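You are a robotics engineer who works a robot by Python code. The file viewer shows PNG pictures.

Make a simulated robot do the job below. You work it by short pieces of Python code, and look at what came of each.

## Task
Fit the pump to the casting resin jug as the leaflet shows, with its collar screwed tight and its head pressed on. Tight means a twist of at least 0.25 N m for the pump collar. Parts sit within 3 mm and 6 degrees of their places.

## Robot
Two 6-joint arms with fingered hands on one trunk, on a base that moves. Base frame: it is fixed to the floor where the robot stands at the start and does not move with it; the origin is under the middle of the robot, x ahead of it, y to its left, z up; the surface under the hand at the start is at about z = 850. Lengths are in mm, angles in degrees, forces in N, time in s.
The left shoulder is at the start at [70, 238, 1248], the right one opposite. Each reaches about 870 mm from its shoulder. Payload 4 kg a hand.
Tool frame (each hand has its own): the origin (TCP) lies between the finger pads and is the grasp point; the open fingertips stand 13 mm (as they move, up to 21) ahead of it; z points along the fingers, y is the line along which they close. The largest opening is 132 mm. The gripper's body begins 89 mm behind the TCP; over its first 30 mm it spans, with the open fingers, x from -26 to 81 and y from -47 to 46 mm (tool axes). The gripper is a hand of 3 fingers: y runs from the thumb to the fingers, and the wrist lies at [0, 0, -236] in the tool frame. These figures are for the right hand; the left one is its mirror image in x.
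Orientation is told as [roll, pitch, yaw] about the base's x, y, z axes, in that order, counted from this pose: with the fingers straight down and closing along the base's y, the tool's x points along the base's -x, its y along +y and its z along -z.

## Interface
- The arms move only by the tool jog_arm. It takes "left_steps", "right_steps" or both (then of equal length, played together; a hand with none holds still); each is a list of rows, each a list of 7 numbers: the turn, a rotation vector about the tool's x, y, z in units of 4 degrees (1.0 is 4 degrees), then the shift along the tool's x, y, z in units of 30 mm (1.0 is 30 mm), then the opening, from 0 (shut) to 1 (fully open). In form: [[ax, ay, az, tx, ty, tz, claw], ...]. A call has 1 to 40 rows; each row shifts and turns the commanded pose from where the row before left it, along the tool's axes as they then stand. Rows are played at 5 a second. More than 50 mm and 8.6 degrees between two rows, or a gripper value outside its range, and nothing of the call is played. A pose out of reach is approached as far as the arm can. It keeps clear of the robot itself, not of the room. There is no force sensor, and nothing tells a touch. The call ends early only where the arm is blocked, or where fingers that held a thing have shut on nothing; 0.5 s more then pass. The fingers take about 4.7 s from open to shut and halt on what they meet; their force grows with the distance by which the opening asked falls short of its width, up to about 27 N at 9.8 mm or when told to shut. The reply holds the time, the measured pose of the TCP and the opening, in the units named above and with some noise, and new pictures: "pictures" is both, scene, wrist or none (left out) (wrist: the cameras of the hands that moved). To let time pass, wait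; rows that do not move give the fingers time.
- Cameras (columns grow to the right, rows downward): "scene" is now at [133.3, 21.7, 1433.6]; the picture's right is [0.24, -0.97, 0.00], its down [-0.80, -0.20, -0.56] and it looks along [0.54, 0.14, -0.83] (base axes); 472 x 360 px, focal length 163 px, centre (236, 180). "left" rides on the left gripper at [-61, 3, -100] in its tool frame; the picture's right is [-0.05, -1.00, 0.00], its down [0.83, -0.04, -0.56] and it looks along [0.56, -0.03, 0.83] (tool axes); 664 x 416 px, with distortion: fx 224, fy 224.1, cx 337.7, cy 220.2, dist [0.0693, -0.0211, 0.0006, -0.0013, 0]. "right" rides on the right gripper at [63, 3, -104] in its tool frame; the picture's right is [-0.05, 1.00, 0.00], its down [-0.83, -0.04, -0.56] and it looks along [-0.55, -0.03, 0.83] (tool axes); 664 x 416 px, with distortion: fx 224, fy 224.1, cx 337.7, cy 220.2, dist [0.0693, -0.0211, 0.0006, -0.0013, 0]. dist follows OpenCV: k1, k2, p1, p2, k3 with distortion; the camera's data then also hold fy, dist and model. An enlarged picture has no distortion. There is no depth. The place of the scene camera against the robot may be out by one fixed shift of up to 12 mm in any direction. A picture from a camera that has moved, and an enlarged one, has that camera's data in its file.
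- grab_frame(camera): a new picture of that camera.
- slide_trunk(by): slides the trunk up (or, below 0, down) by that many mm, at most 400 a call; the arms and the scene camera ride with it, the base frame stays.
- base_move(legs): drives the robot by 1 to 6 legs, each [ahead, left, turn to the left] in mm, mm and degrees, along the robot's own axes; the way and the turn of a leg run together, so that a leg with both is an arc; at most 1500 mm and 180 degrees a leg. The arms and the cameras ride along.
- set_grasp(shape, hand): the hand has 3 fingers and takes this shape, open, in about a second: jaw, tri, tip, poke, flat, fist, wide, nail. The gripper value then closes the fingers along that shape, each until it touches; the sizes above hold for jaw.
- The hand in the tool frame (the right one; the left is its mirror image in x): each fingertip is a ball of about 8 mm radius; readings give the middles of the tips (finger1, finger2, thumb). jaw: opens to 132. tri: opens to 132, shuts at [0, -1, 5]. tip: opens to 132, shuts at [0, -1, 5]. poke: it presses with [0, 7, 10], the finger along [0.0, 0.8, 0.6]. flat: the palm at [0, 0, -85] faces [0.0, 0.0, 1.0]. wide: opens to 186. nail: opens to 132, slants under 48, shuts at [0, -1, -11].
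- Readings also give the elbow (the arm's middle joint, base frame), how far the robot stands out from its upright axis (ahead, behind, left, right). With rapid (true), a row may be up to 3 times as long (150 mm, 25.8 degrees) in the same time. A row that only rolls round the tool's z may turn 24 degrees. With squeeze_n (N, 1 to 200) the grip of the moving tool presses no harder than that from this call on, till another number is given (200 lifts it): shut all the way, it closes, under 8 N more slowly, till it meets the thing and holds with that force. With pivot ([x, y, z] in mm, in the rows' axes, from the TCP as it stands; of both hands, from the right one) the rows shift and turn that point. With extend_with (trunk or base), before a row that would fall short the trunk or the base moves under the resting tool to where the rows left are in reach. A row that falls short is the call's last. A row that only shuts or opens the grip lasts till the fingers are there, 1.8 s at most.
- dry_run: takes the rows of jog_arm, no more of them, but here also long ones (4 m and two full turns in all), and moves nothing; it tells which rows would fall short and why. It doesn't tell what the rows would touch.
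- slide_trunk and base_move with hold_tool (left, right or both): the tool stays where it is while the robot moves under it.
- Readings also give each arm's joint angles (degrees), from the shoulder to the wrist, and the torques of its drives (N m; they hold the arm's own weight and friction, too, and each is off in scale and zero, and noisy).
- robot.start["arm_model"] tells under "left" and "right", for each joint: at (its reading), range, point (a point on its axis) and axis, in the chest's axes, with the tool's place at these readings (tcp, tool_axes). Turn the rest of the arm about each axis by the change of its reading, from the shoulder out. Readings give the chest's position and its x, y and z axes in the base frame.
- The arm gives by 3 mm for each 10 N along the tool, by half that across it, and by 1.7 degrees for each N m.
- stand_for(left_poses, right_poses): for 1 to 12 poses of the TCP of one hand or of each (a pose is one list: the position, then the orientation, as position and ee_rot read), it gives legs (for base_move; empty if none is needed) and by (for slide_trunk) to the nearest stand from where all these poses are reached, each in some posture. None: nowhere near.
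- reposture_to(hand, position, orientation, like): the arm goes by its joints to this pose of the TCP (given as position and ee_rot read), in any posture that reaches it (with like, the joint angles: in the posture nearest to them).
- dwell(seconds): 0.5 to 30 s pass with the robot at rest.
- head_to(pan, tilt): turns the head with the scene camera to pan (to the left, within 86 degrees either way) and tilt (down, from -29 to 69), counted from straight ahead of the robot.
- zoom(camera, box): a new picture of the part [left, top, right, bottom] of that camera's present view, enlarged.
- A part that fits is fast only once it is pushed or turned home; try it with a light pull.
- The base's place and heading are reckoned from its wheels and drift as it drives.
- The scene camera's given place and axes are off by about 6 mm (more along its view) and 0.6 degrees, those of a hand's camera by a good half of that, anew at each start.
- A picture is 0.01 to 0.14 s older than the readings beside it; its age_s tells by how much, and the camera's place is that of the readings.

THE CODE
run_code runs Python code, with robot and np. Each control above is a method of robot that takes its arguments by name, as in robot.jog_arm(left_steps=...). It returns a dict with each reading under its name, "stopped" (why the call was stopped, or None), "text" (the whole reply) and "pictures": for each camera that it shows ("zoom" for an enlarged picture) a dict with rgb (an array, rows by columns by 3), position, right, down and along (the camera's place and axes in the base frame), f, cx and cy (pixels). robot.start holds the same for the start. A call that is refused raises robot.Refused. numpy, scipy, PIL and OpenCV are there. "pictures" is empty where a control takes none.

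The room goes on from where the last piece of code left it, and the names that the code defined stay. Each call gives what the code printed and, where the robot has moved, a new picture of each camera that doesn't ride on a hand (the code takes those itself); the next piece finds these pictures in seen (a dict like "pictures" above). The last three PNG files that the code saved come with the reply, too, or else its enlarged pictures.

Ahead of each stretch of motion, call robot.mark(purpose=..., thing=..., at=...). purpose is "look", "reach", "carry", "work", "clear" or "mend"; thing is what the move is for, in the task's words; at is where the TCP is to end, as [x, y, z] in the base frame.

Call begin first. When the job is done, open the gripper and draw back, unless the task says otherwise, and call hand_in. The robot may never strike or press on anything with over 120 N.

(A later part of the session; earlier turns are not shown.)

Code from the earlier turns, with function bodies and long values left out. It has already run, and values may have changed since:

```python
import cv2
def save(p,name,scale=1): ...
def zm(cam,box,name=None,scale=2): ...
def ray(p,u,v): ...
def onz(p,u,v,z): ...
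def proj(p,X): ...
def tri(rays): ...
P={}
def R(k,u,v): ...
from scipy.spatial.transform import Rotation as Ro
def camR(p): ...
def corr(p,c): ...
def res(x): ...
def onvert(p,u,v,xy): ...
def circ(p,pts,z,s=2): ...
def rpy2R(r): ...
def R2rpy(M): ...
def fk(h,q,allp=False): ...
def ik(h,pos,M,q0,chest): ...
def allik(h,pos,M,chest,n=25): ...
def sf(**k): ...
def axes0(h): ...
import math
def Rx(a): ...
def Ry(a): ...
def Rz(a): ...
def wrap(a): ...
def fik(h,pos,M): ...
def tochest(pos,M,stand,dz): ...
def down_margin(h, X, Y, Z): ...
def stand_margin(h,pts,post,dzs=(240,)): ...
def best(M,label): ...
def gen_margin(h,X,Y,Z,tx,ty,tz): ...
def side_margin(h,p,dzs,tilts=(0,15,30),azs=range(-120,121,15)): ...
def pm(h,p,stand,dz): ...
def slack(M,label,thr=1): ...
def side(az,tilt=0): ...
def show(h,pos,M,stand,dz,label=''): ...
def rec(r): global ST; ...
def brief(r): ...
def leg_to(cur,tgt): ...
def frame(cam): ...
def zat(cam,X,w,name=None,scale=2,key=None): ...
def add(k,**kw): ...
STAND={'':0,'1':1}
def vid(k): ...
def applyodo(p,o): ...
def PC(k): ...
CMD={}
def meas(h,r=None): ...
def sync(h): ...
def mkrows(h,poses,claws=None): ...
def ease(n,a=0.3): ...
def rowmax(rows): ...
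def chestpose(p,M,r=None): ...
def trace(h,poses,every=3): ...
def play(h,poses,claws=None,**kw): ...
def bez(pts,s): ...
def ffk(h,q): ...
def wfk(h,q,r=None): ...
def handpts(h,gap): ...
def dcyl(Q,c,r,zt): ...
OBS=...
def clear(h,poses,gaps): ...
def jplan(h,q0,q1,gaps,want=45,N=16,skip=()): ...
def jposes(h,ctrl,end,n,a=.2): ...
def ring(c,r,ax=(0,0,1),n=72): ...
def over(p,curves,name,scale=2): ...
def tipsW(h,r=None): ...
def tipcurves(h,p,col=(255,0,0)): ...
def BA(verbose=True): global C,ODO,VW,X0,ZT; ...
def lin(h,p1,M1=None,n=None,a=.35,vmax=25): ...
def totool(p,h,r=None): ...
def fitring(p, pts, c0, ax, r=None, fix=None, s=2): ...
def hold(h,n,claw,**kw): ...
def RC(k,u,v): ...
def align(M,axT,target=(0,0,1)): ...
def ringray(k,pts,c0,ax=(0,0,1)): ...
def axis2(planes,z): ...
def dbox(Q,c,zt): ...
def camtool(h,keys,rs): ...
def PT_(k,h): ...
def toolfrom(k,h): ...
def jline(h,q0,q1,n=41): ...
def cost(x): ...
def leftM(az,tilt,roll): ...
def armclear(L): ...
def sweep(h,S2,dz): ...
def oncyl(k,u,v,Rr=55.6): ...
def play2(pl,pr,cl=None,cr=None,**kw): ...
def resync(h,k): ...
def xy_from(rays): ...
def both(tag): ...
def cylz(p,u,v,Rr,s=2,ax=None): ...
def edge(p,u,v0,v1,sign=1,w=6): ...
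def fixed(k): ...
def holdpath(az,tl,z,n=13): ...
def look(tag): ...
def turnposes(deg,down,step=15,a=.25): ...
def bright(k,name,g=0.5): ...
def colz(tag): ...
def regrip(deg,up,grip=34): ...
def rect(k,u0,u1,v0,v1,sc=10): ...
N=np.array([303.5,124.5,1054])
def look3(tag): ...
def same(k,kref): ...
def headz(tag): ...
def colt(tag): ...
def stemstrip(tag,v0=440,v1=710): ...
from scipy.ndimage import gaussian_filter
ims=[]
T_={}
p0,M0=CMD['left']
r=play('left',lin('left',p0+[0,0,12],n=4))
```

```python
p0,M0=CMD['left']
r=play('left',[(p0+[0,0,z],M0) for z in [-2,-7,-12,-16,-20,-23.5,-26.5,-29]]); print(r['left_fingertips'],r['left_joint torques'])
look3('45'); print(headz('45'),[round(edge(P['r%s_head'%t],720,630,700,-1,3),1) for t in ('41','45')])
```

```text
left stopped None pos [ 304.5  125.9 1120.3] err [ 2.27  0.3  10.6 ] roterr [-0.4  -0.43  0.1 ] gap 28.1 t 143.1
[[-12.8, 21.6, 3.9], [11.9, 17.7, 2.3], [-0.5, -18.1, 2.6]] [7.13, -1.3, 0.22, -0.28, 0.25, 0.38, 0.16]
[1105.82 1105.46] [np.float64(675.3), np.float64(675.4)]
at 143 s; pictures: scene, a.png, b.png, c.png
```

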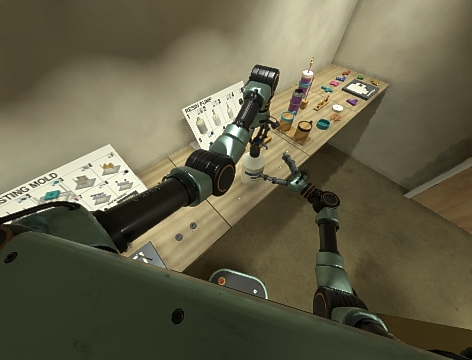

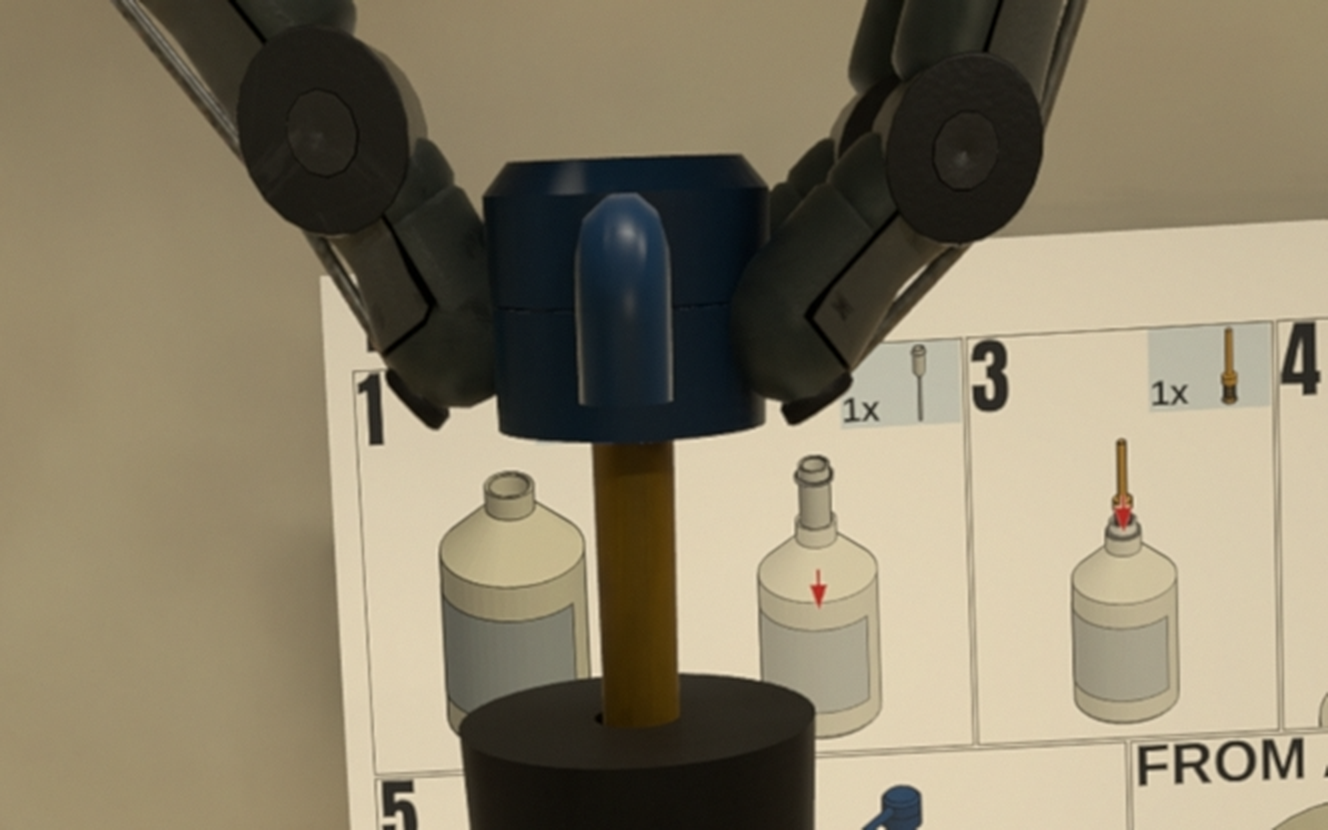

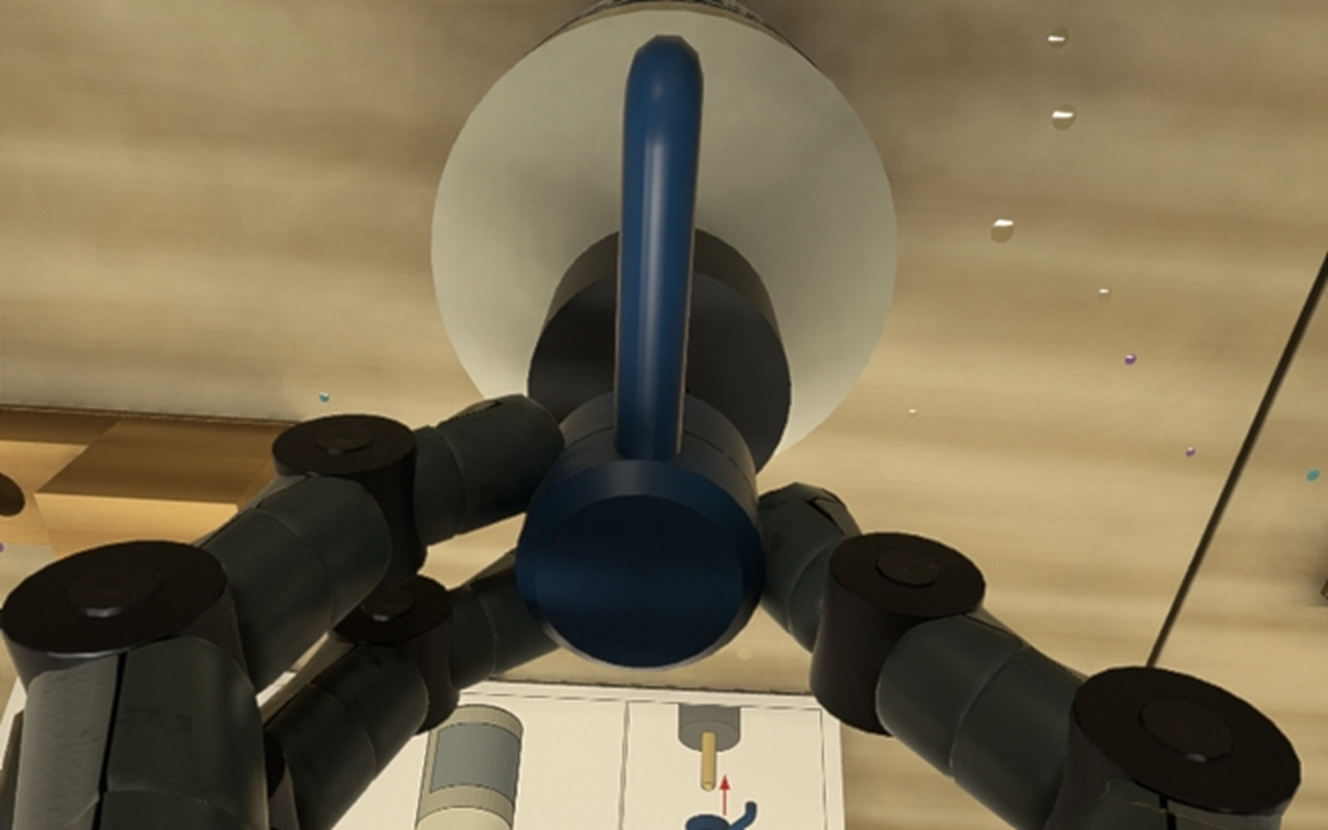

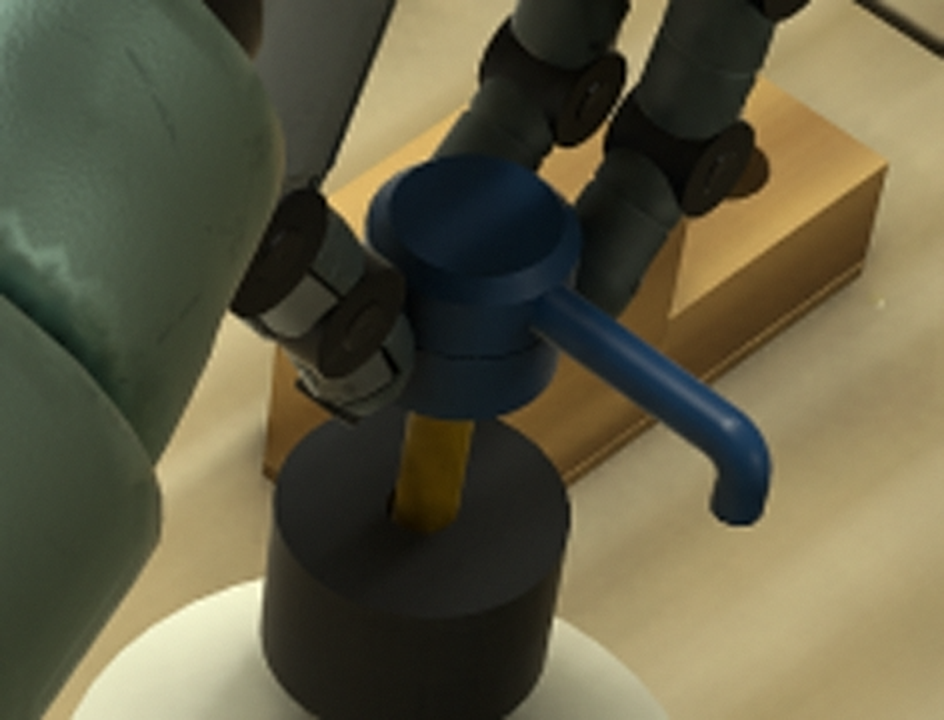

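```python
p0,M0=CMD['left']; a0=p0+[0,0,11]
first=[(p0+[0,0,z],M0) for z in (3,8,11,11,11,11,11,11)]; c1=[12,12,18,24,30,36,42,48]
ax_=np.array([math.sin(math.radians(-41)),-math.cos(math.radians(-41)),0]); eL=np.array([352,235,1205.]); n=12
rest=[(bez([a0,a0+[3,1,60],eL+[-15,-50,0],eL],s),Ro.from_rotvec(ax_*math.radians(32)*s).as_matrix()@M0) for s in ease(n)]
pl=first+rest; cl=np.r_[c1,np.minimum(54+6*np.arange(n),90)]/132
q0,MR0=CMD['right']; pr=[(q0,MR0)]*8+[(q0-60*s*MR0[:,2],MR0) for s in ease(n)]
OBS['jug']=lambda Q:np.minimum.reduce([dcyl(Q,N,56,1000),dcyl(Q,N,23.3,1073),dcyl(Q,a0+M0@[0,2.7,0],16.2,1131)])
trace('left',pl,2); cj=[clear('left',[x],g*132)['jug'][0] for x,g in zip(pl,cl)]; print(cj,clear('left',pl[8:],60))
t_=robot.dry_run(left_steps=mkrows('left',pl,cl),right_steps=mkrows('right',pr))['text']; print(t_)
```

```text
0 [ 302.  126. 1113.] [  58.  -18.   48.  -10. -108.  -20.] margin 5 step 4
2 [ 302.  126. 1121.] [  59.  -18.   49.  -10. -109.  -20.] margin 5 step 0
4 [ 302.  126. 1121.] [  59.  -18.   49.  -10. -109.  -20.] margin 5 step 0
6 [ 302.  126. 1121.] [  59.  -18.   49.  -10. -109.  -20.] margin 5 step 0
8 [ 302.  126. 1124.] [  58.  -19.   50.  -10. -109.  -20.] margin 4 step 1
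10 [ 305.  130. 1145.] [  55.  -20.   60.  -13. -111.  -22.] margin 3 step 6
12 [ 316.  148. 1174.] [  50.  -20.   75.  -17. -113.  -27.] margin 2 step 8
14 [ 330.  178. 1194.] [  44.  -19.   89.  -19. -113.  -32.] margin 2 step 7
16 [ 344.  212. 1203.] [  38.  -17.  101.  -17. -112.  -36.] margin 3 step 6
18 [ 351.  233. 1205.] [  35.  -14.  108.  -15. -110.  -37.] margin 5 step 2
19 [ 352.  235. 1205.] [  34.  -14.  108.  -15. -110.  -37.] margin 5 step 1
min margin 1.4065772780327137
[-10, -8, -6, -3, -1, 2, 4, 6, 10, 12, 15, 26, 39, 52, 64, 75, 86, 95, 99, 101] {'jug': (12, 1), 'mugs': (397, 0), 'leaflet': (307, 11), 'bench': (263, 0), 'block': (242, 0), 'leaflet2': (442, 11), 'moldparts': (258, 11), 'wall': (354, 11)}
left hand would fall short: row 12, 13, 14, 15, 16, 17, 18, 19 (row 12: the arm would meet the robot's body; short by 18.0 mm and 4.0 degrees; another posture of the arm reaches the last pose; with extend_with the robot looks for a place from which the rows are in reach)
left fingertips at the last pose, as now bent (base frame): [[348.0, 211.0, 1207.0], [369.0, 223.0, 1213.0], [351.0, 251.0, 1194.0]]
right fingertips at the last pose, as now bent (base frame): [[168.0, 6.0, 1071.0], [167.0, 5.0, 1047.0], [123.0, 148.0, 1059.0]]
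at 143 s; pictures: scene
```

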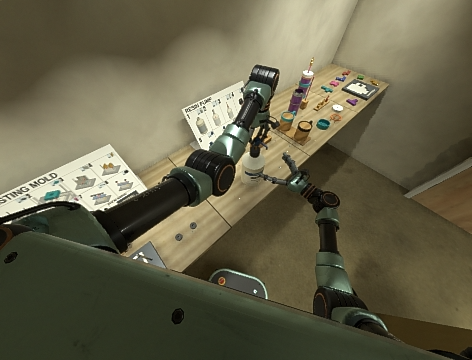

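```python
eL=np.array([400,235,1195.])
rest=[(bez([a0,a0+[5,1,55],eL+[-35,-45,0],eL],s),Ro.from_rotvec(ax_*math.radians(12)*s).as_matrix()@M0) for s in ease(n)]
pl=first+rest
trace('left',pl,2); cj=[clear('left',[x],g*132)['jug'][0] for x,g in zip(pl,cl)]; print(cj)
t_=robot.dry_run(left_steps=mkrows('left',pl,cl),right_steps=mkrows('right',pr))['text']; print(t_)
if t_.startswith('every row') and min(cj[8:])>=7:
    robot.mark(purpose='clear',thing='pump head',at=eL.tolist())
    r=play2(pl,pr,cl,None); STAND['46']=2
    zat('right',[302,124,1085],200,'a.png',2,'r46_top')
    zat('scene',[302,124,1010],70,'b.png',2,'s46_jug')
    P['r46_full']=frame('right'); save(P['r46_full'],'c.png',2)
```

```text
0 [ 302.  126. 1113.] [  58.  -18.   48.  -10. -108.  -20.] margin 5 step 4
2 [ 302.  126. 1121.] [  59.  -18.   49.  -10. -109.  -20.] margin 5 step 0
4 [ 302.  126. 1121.] [  59.  -18.   49.  -10. -109.  -20.] margin 5 step 0
6 [ 302.  126. 1121.] [  59.  -18.   49.  -10. -109.  -20.] margin 5 step 0
8 [ 303.  126. 1123.] [  59.  -19.   49.  -10. -109.  -20.] margin 4 step 1
10 [ 308.  130. 1143.] [  58.  -18.   54.  -11. -111.  -21.] margin 4 step 3
12 [ 327.  149. 1169.] [  57.  -16.   62.  -11. -115.  -24.] margin 0 step 4
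14 [ 354.  180. 1186.] [  55.  -13.   69.   -9. -118.  -28.] margin -3 step 4
16 [ 383.  214. 1194.] [  53.   -7.   75.   -6. -119.  -31.] margin -4 step 3
18 [ 398.  233. 1195.] [  52.   -4.   79.   -4. -119.  -32.] margin -4 step 1
19 [ 400.  235. 1195.] [  52.   -4.   79.   -3. -119.  -32.] margin -4 step 0
min margin -3.8547948951382267
[-10, -8, -6, -3, -1, 2, 4, 6, 10, 12, 13, 21, 32, 44, 59, 75, 91, 103, 110, 112]
left hand would fall short: row 13, 14, 15, 16, 17, 19 (row 13: joint 5 at its end (1 is at the shoulder); short by 11.0 mm and 1.0 degrees; the last pose is in reach with the trunk moved by 50.0 mm; with extend_with the robot looks for a place from which the rows are in reach)
left fingertips at the last pose, as now bent (base frame): [[397.0, 211.0, 1193.0], [418.0, 222.0, 1196.0], [397.0, 253.0, 1189.0]]
right fingertips at the last pose, as now bent (base frame): [[168.0, 6.0, 1071.0], [167.0, 5.0, 1047.0], [123.0, 148.0, 1059.0]]
at 143 s; pictures: scene
```

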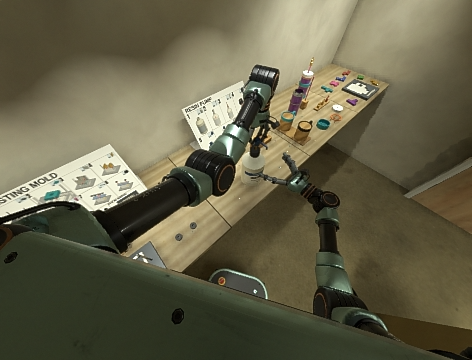

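```python
eL=np.array([420,222,1172.])
rest=[(bez([a0,a0+[5,1,55],eL+[-45,-40,0],eL],s),Ro.from_rotvec(ax_*math.radians(12)*s).as_matrix()@M0) for s in ease(n)]
pl=first+rest
trace('left',pl,6); cj=[clear('left',[x],g*132)['jug'][0] for x,g in zip(pl,cl)]; print(cj)
t_=robot.dry_run(left_steps=mkrows('left',pl,cl),right_steps=mkrows('right',pr))['text']; print(t_)
if t_.startswith('every row') and min(cj[8:])>=7:
    robot.mark(purpose='clear',thing='pump head',at=eL.tolist())
    r=play2(pl,pr,cl,None); STAND['46']=2
    zat('right',[302,124,1085],200,'a.png',2,'r46_top')
    zat('scene',[302,124,1010],70,'b.png',2,'s46_jug')
    P['r46_full']=frame('right'); save(P['r46_full'],'c.png',2)
```

```text
0 [ 302.  126. 1113.] [  58.  -18.   48.  -10. -108.  -20.] margin 5 step 4
6 [ 302.  126. 1121.] [  59.  -18.   49.  -10. -109.  -20.] margin 5 step 0
12 [ 331.  147. 1161.] [  57.  -16.   60.  -10. -113.  -24.] margin 2 step 3
18 [ 418.  220. 1172.] [  54.   -4.   71.   -3. -112.  -32.] margin 3 step 1
19 [ 420.  222. 1172.] [  53.   -3.   71.   -3. -112.  -32.] margin 3 step 0
min margin 1.036126469902129
[-10, -8, -6, -3, -1, 2, 4, 6, 10, 12, 14, 19, 28, 39, 54, 70, 88, 102, 110, 113]
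every row is in reach
left fingertips at the last pose, as now bent (base frame): [[417.0, 198.0, 1170.0], [438.0, 209.0, 1173.0], [417.0, 240.0, 1166.0]]
right fingertips at the last pose, as now bent (base frame): [[168.0, 6.0, 1071.0], [167.0, 5.0, 1047.0], [123.0, 148.0, 1059.0]]
left stopped None pos [ 421.2  223.6 1170.7] err [ 1.2  1.6 -1.3] roterr [0.17 0.23 0.05] gap 85.1 q [52.3, -3.0, 0.0, 73.7, -2.6, -114.1, -31.9]
right stopped None pos [ 140.6   73.5 1059. ] err [-0.33 -1.3  -1.  ] roterr [-0.04  0.4  -0.3 ] gap 131.9 q [1.5, 6.9, 0.0, 87.4, 97.2, -58.0, -1.2]
at 148 s; pictures: scene, a.png, b.png, c.png
```

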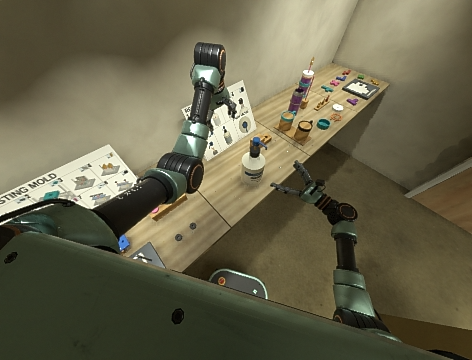

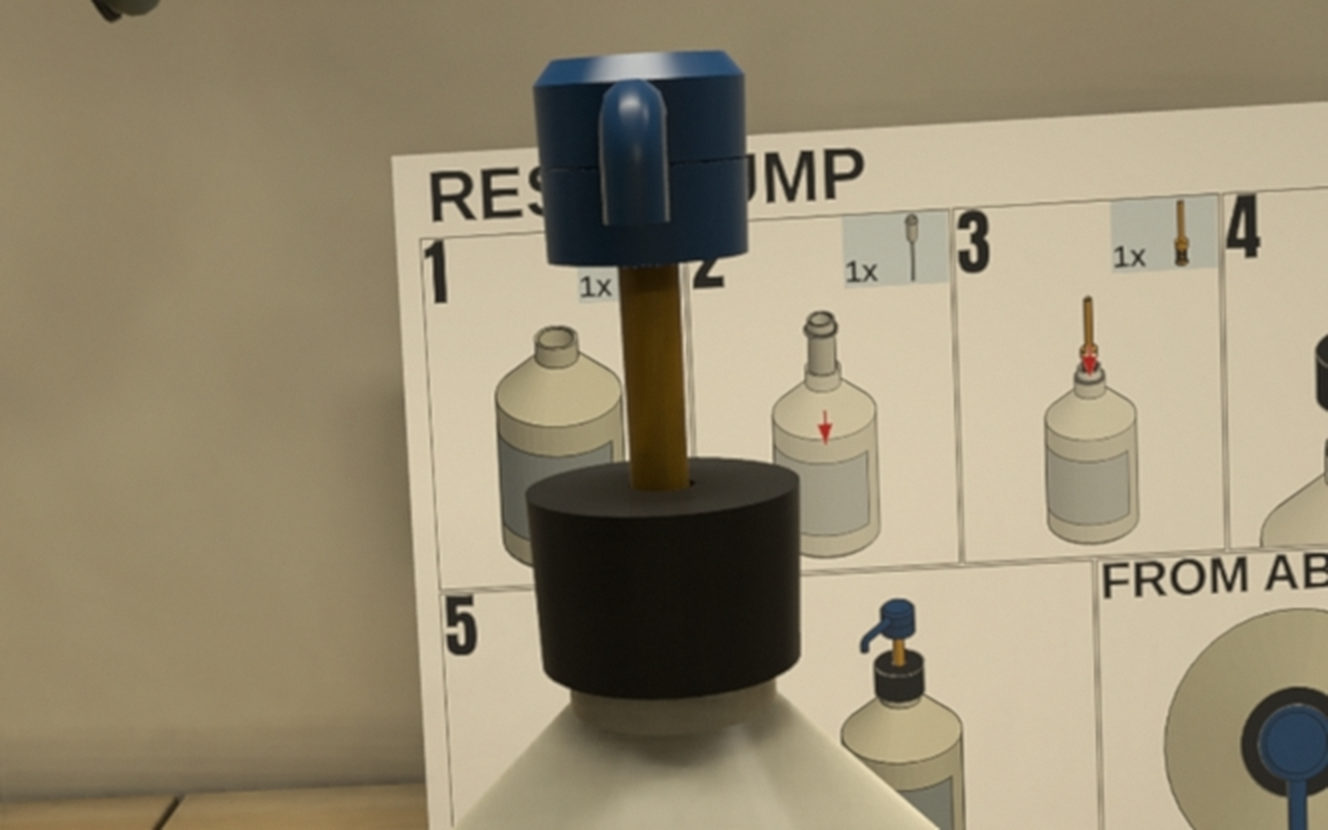

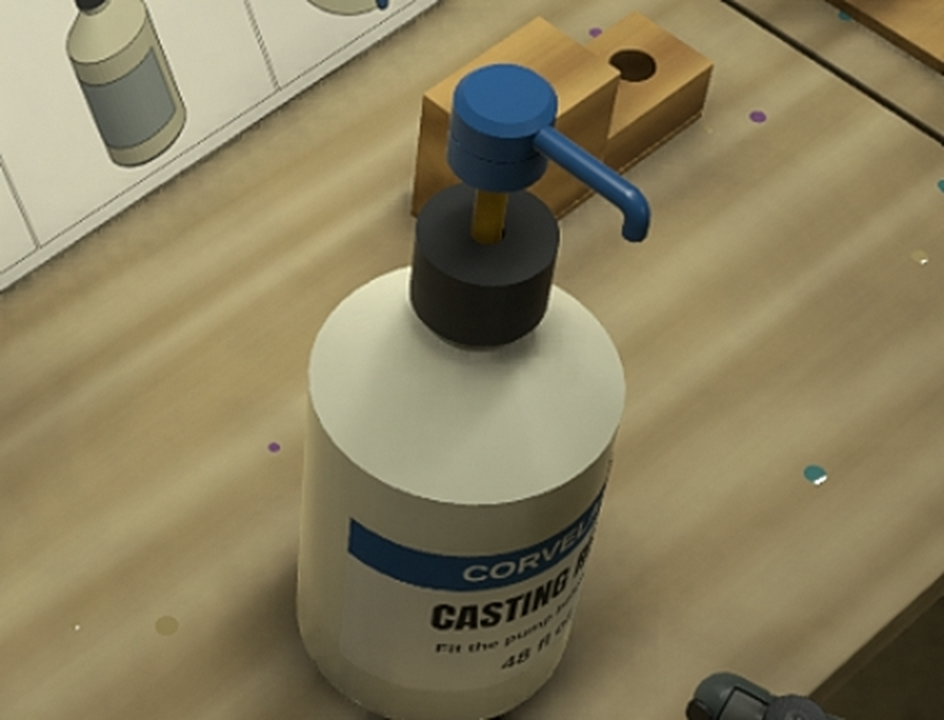

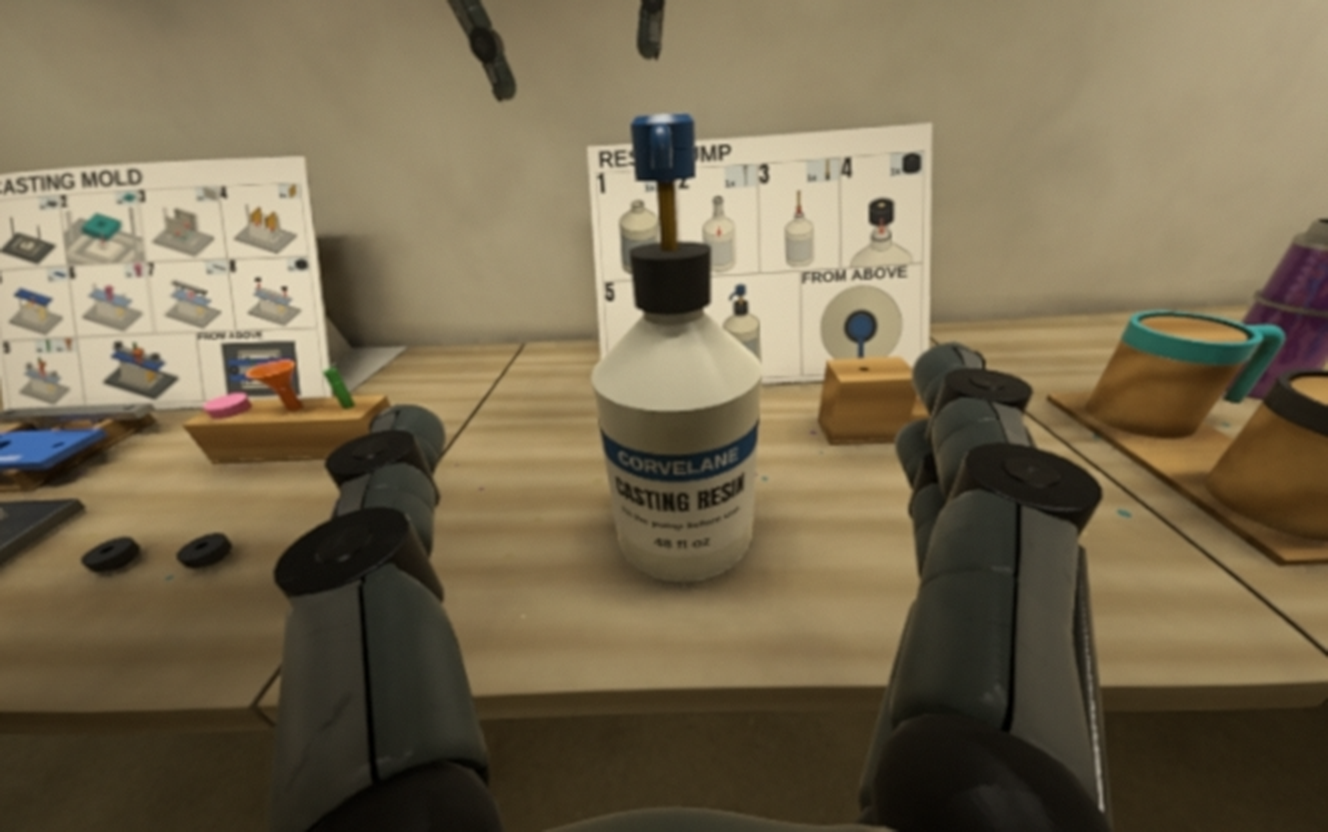

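Request:
hand_in()

```text
Handed in.
```

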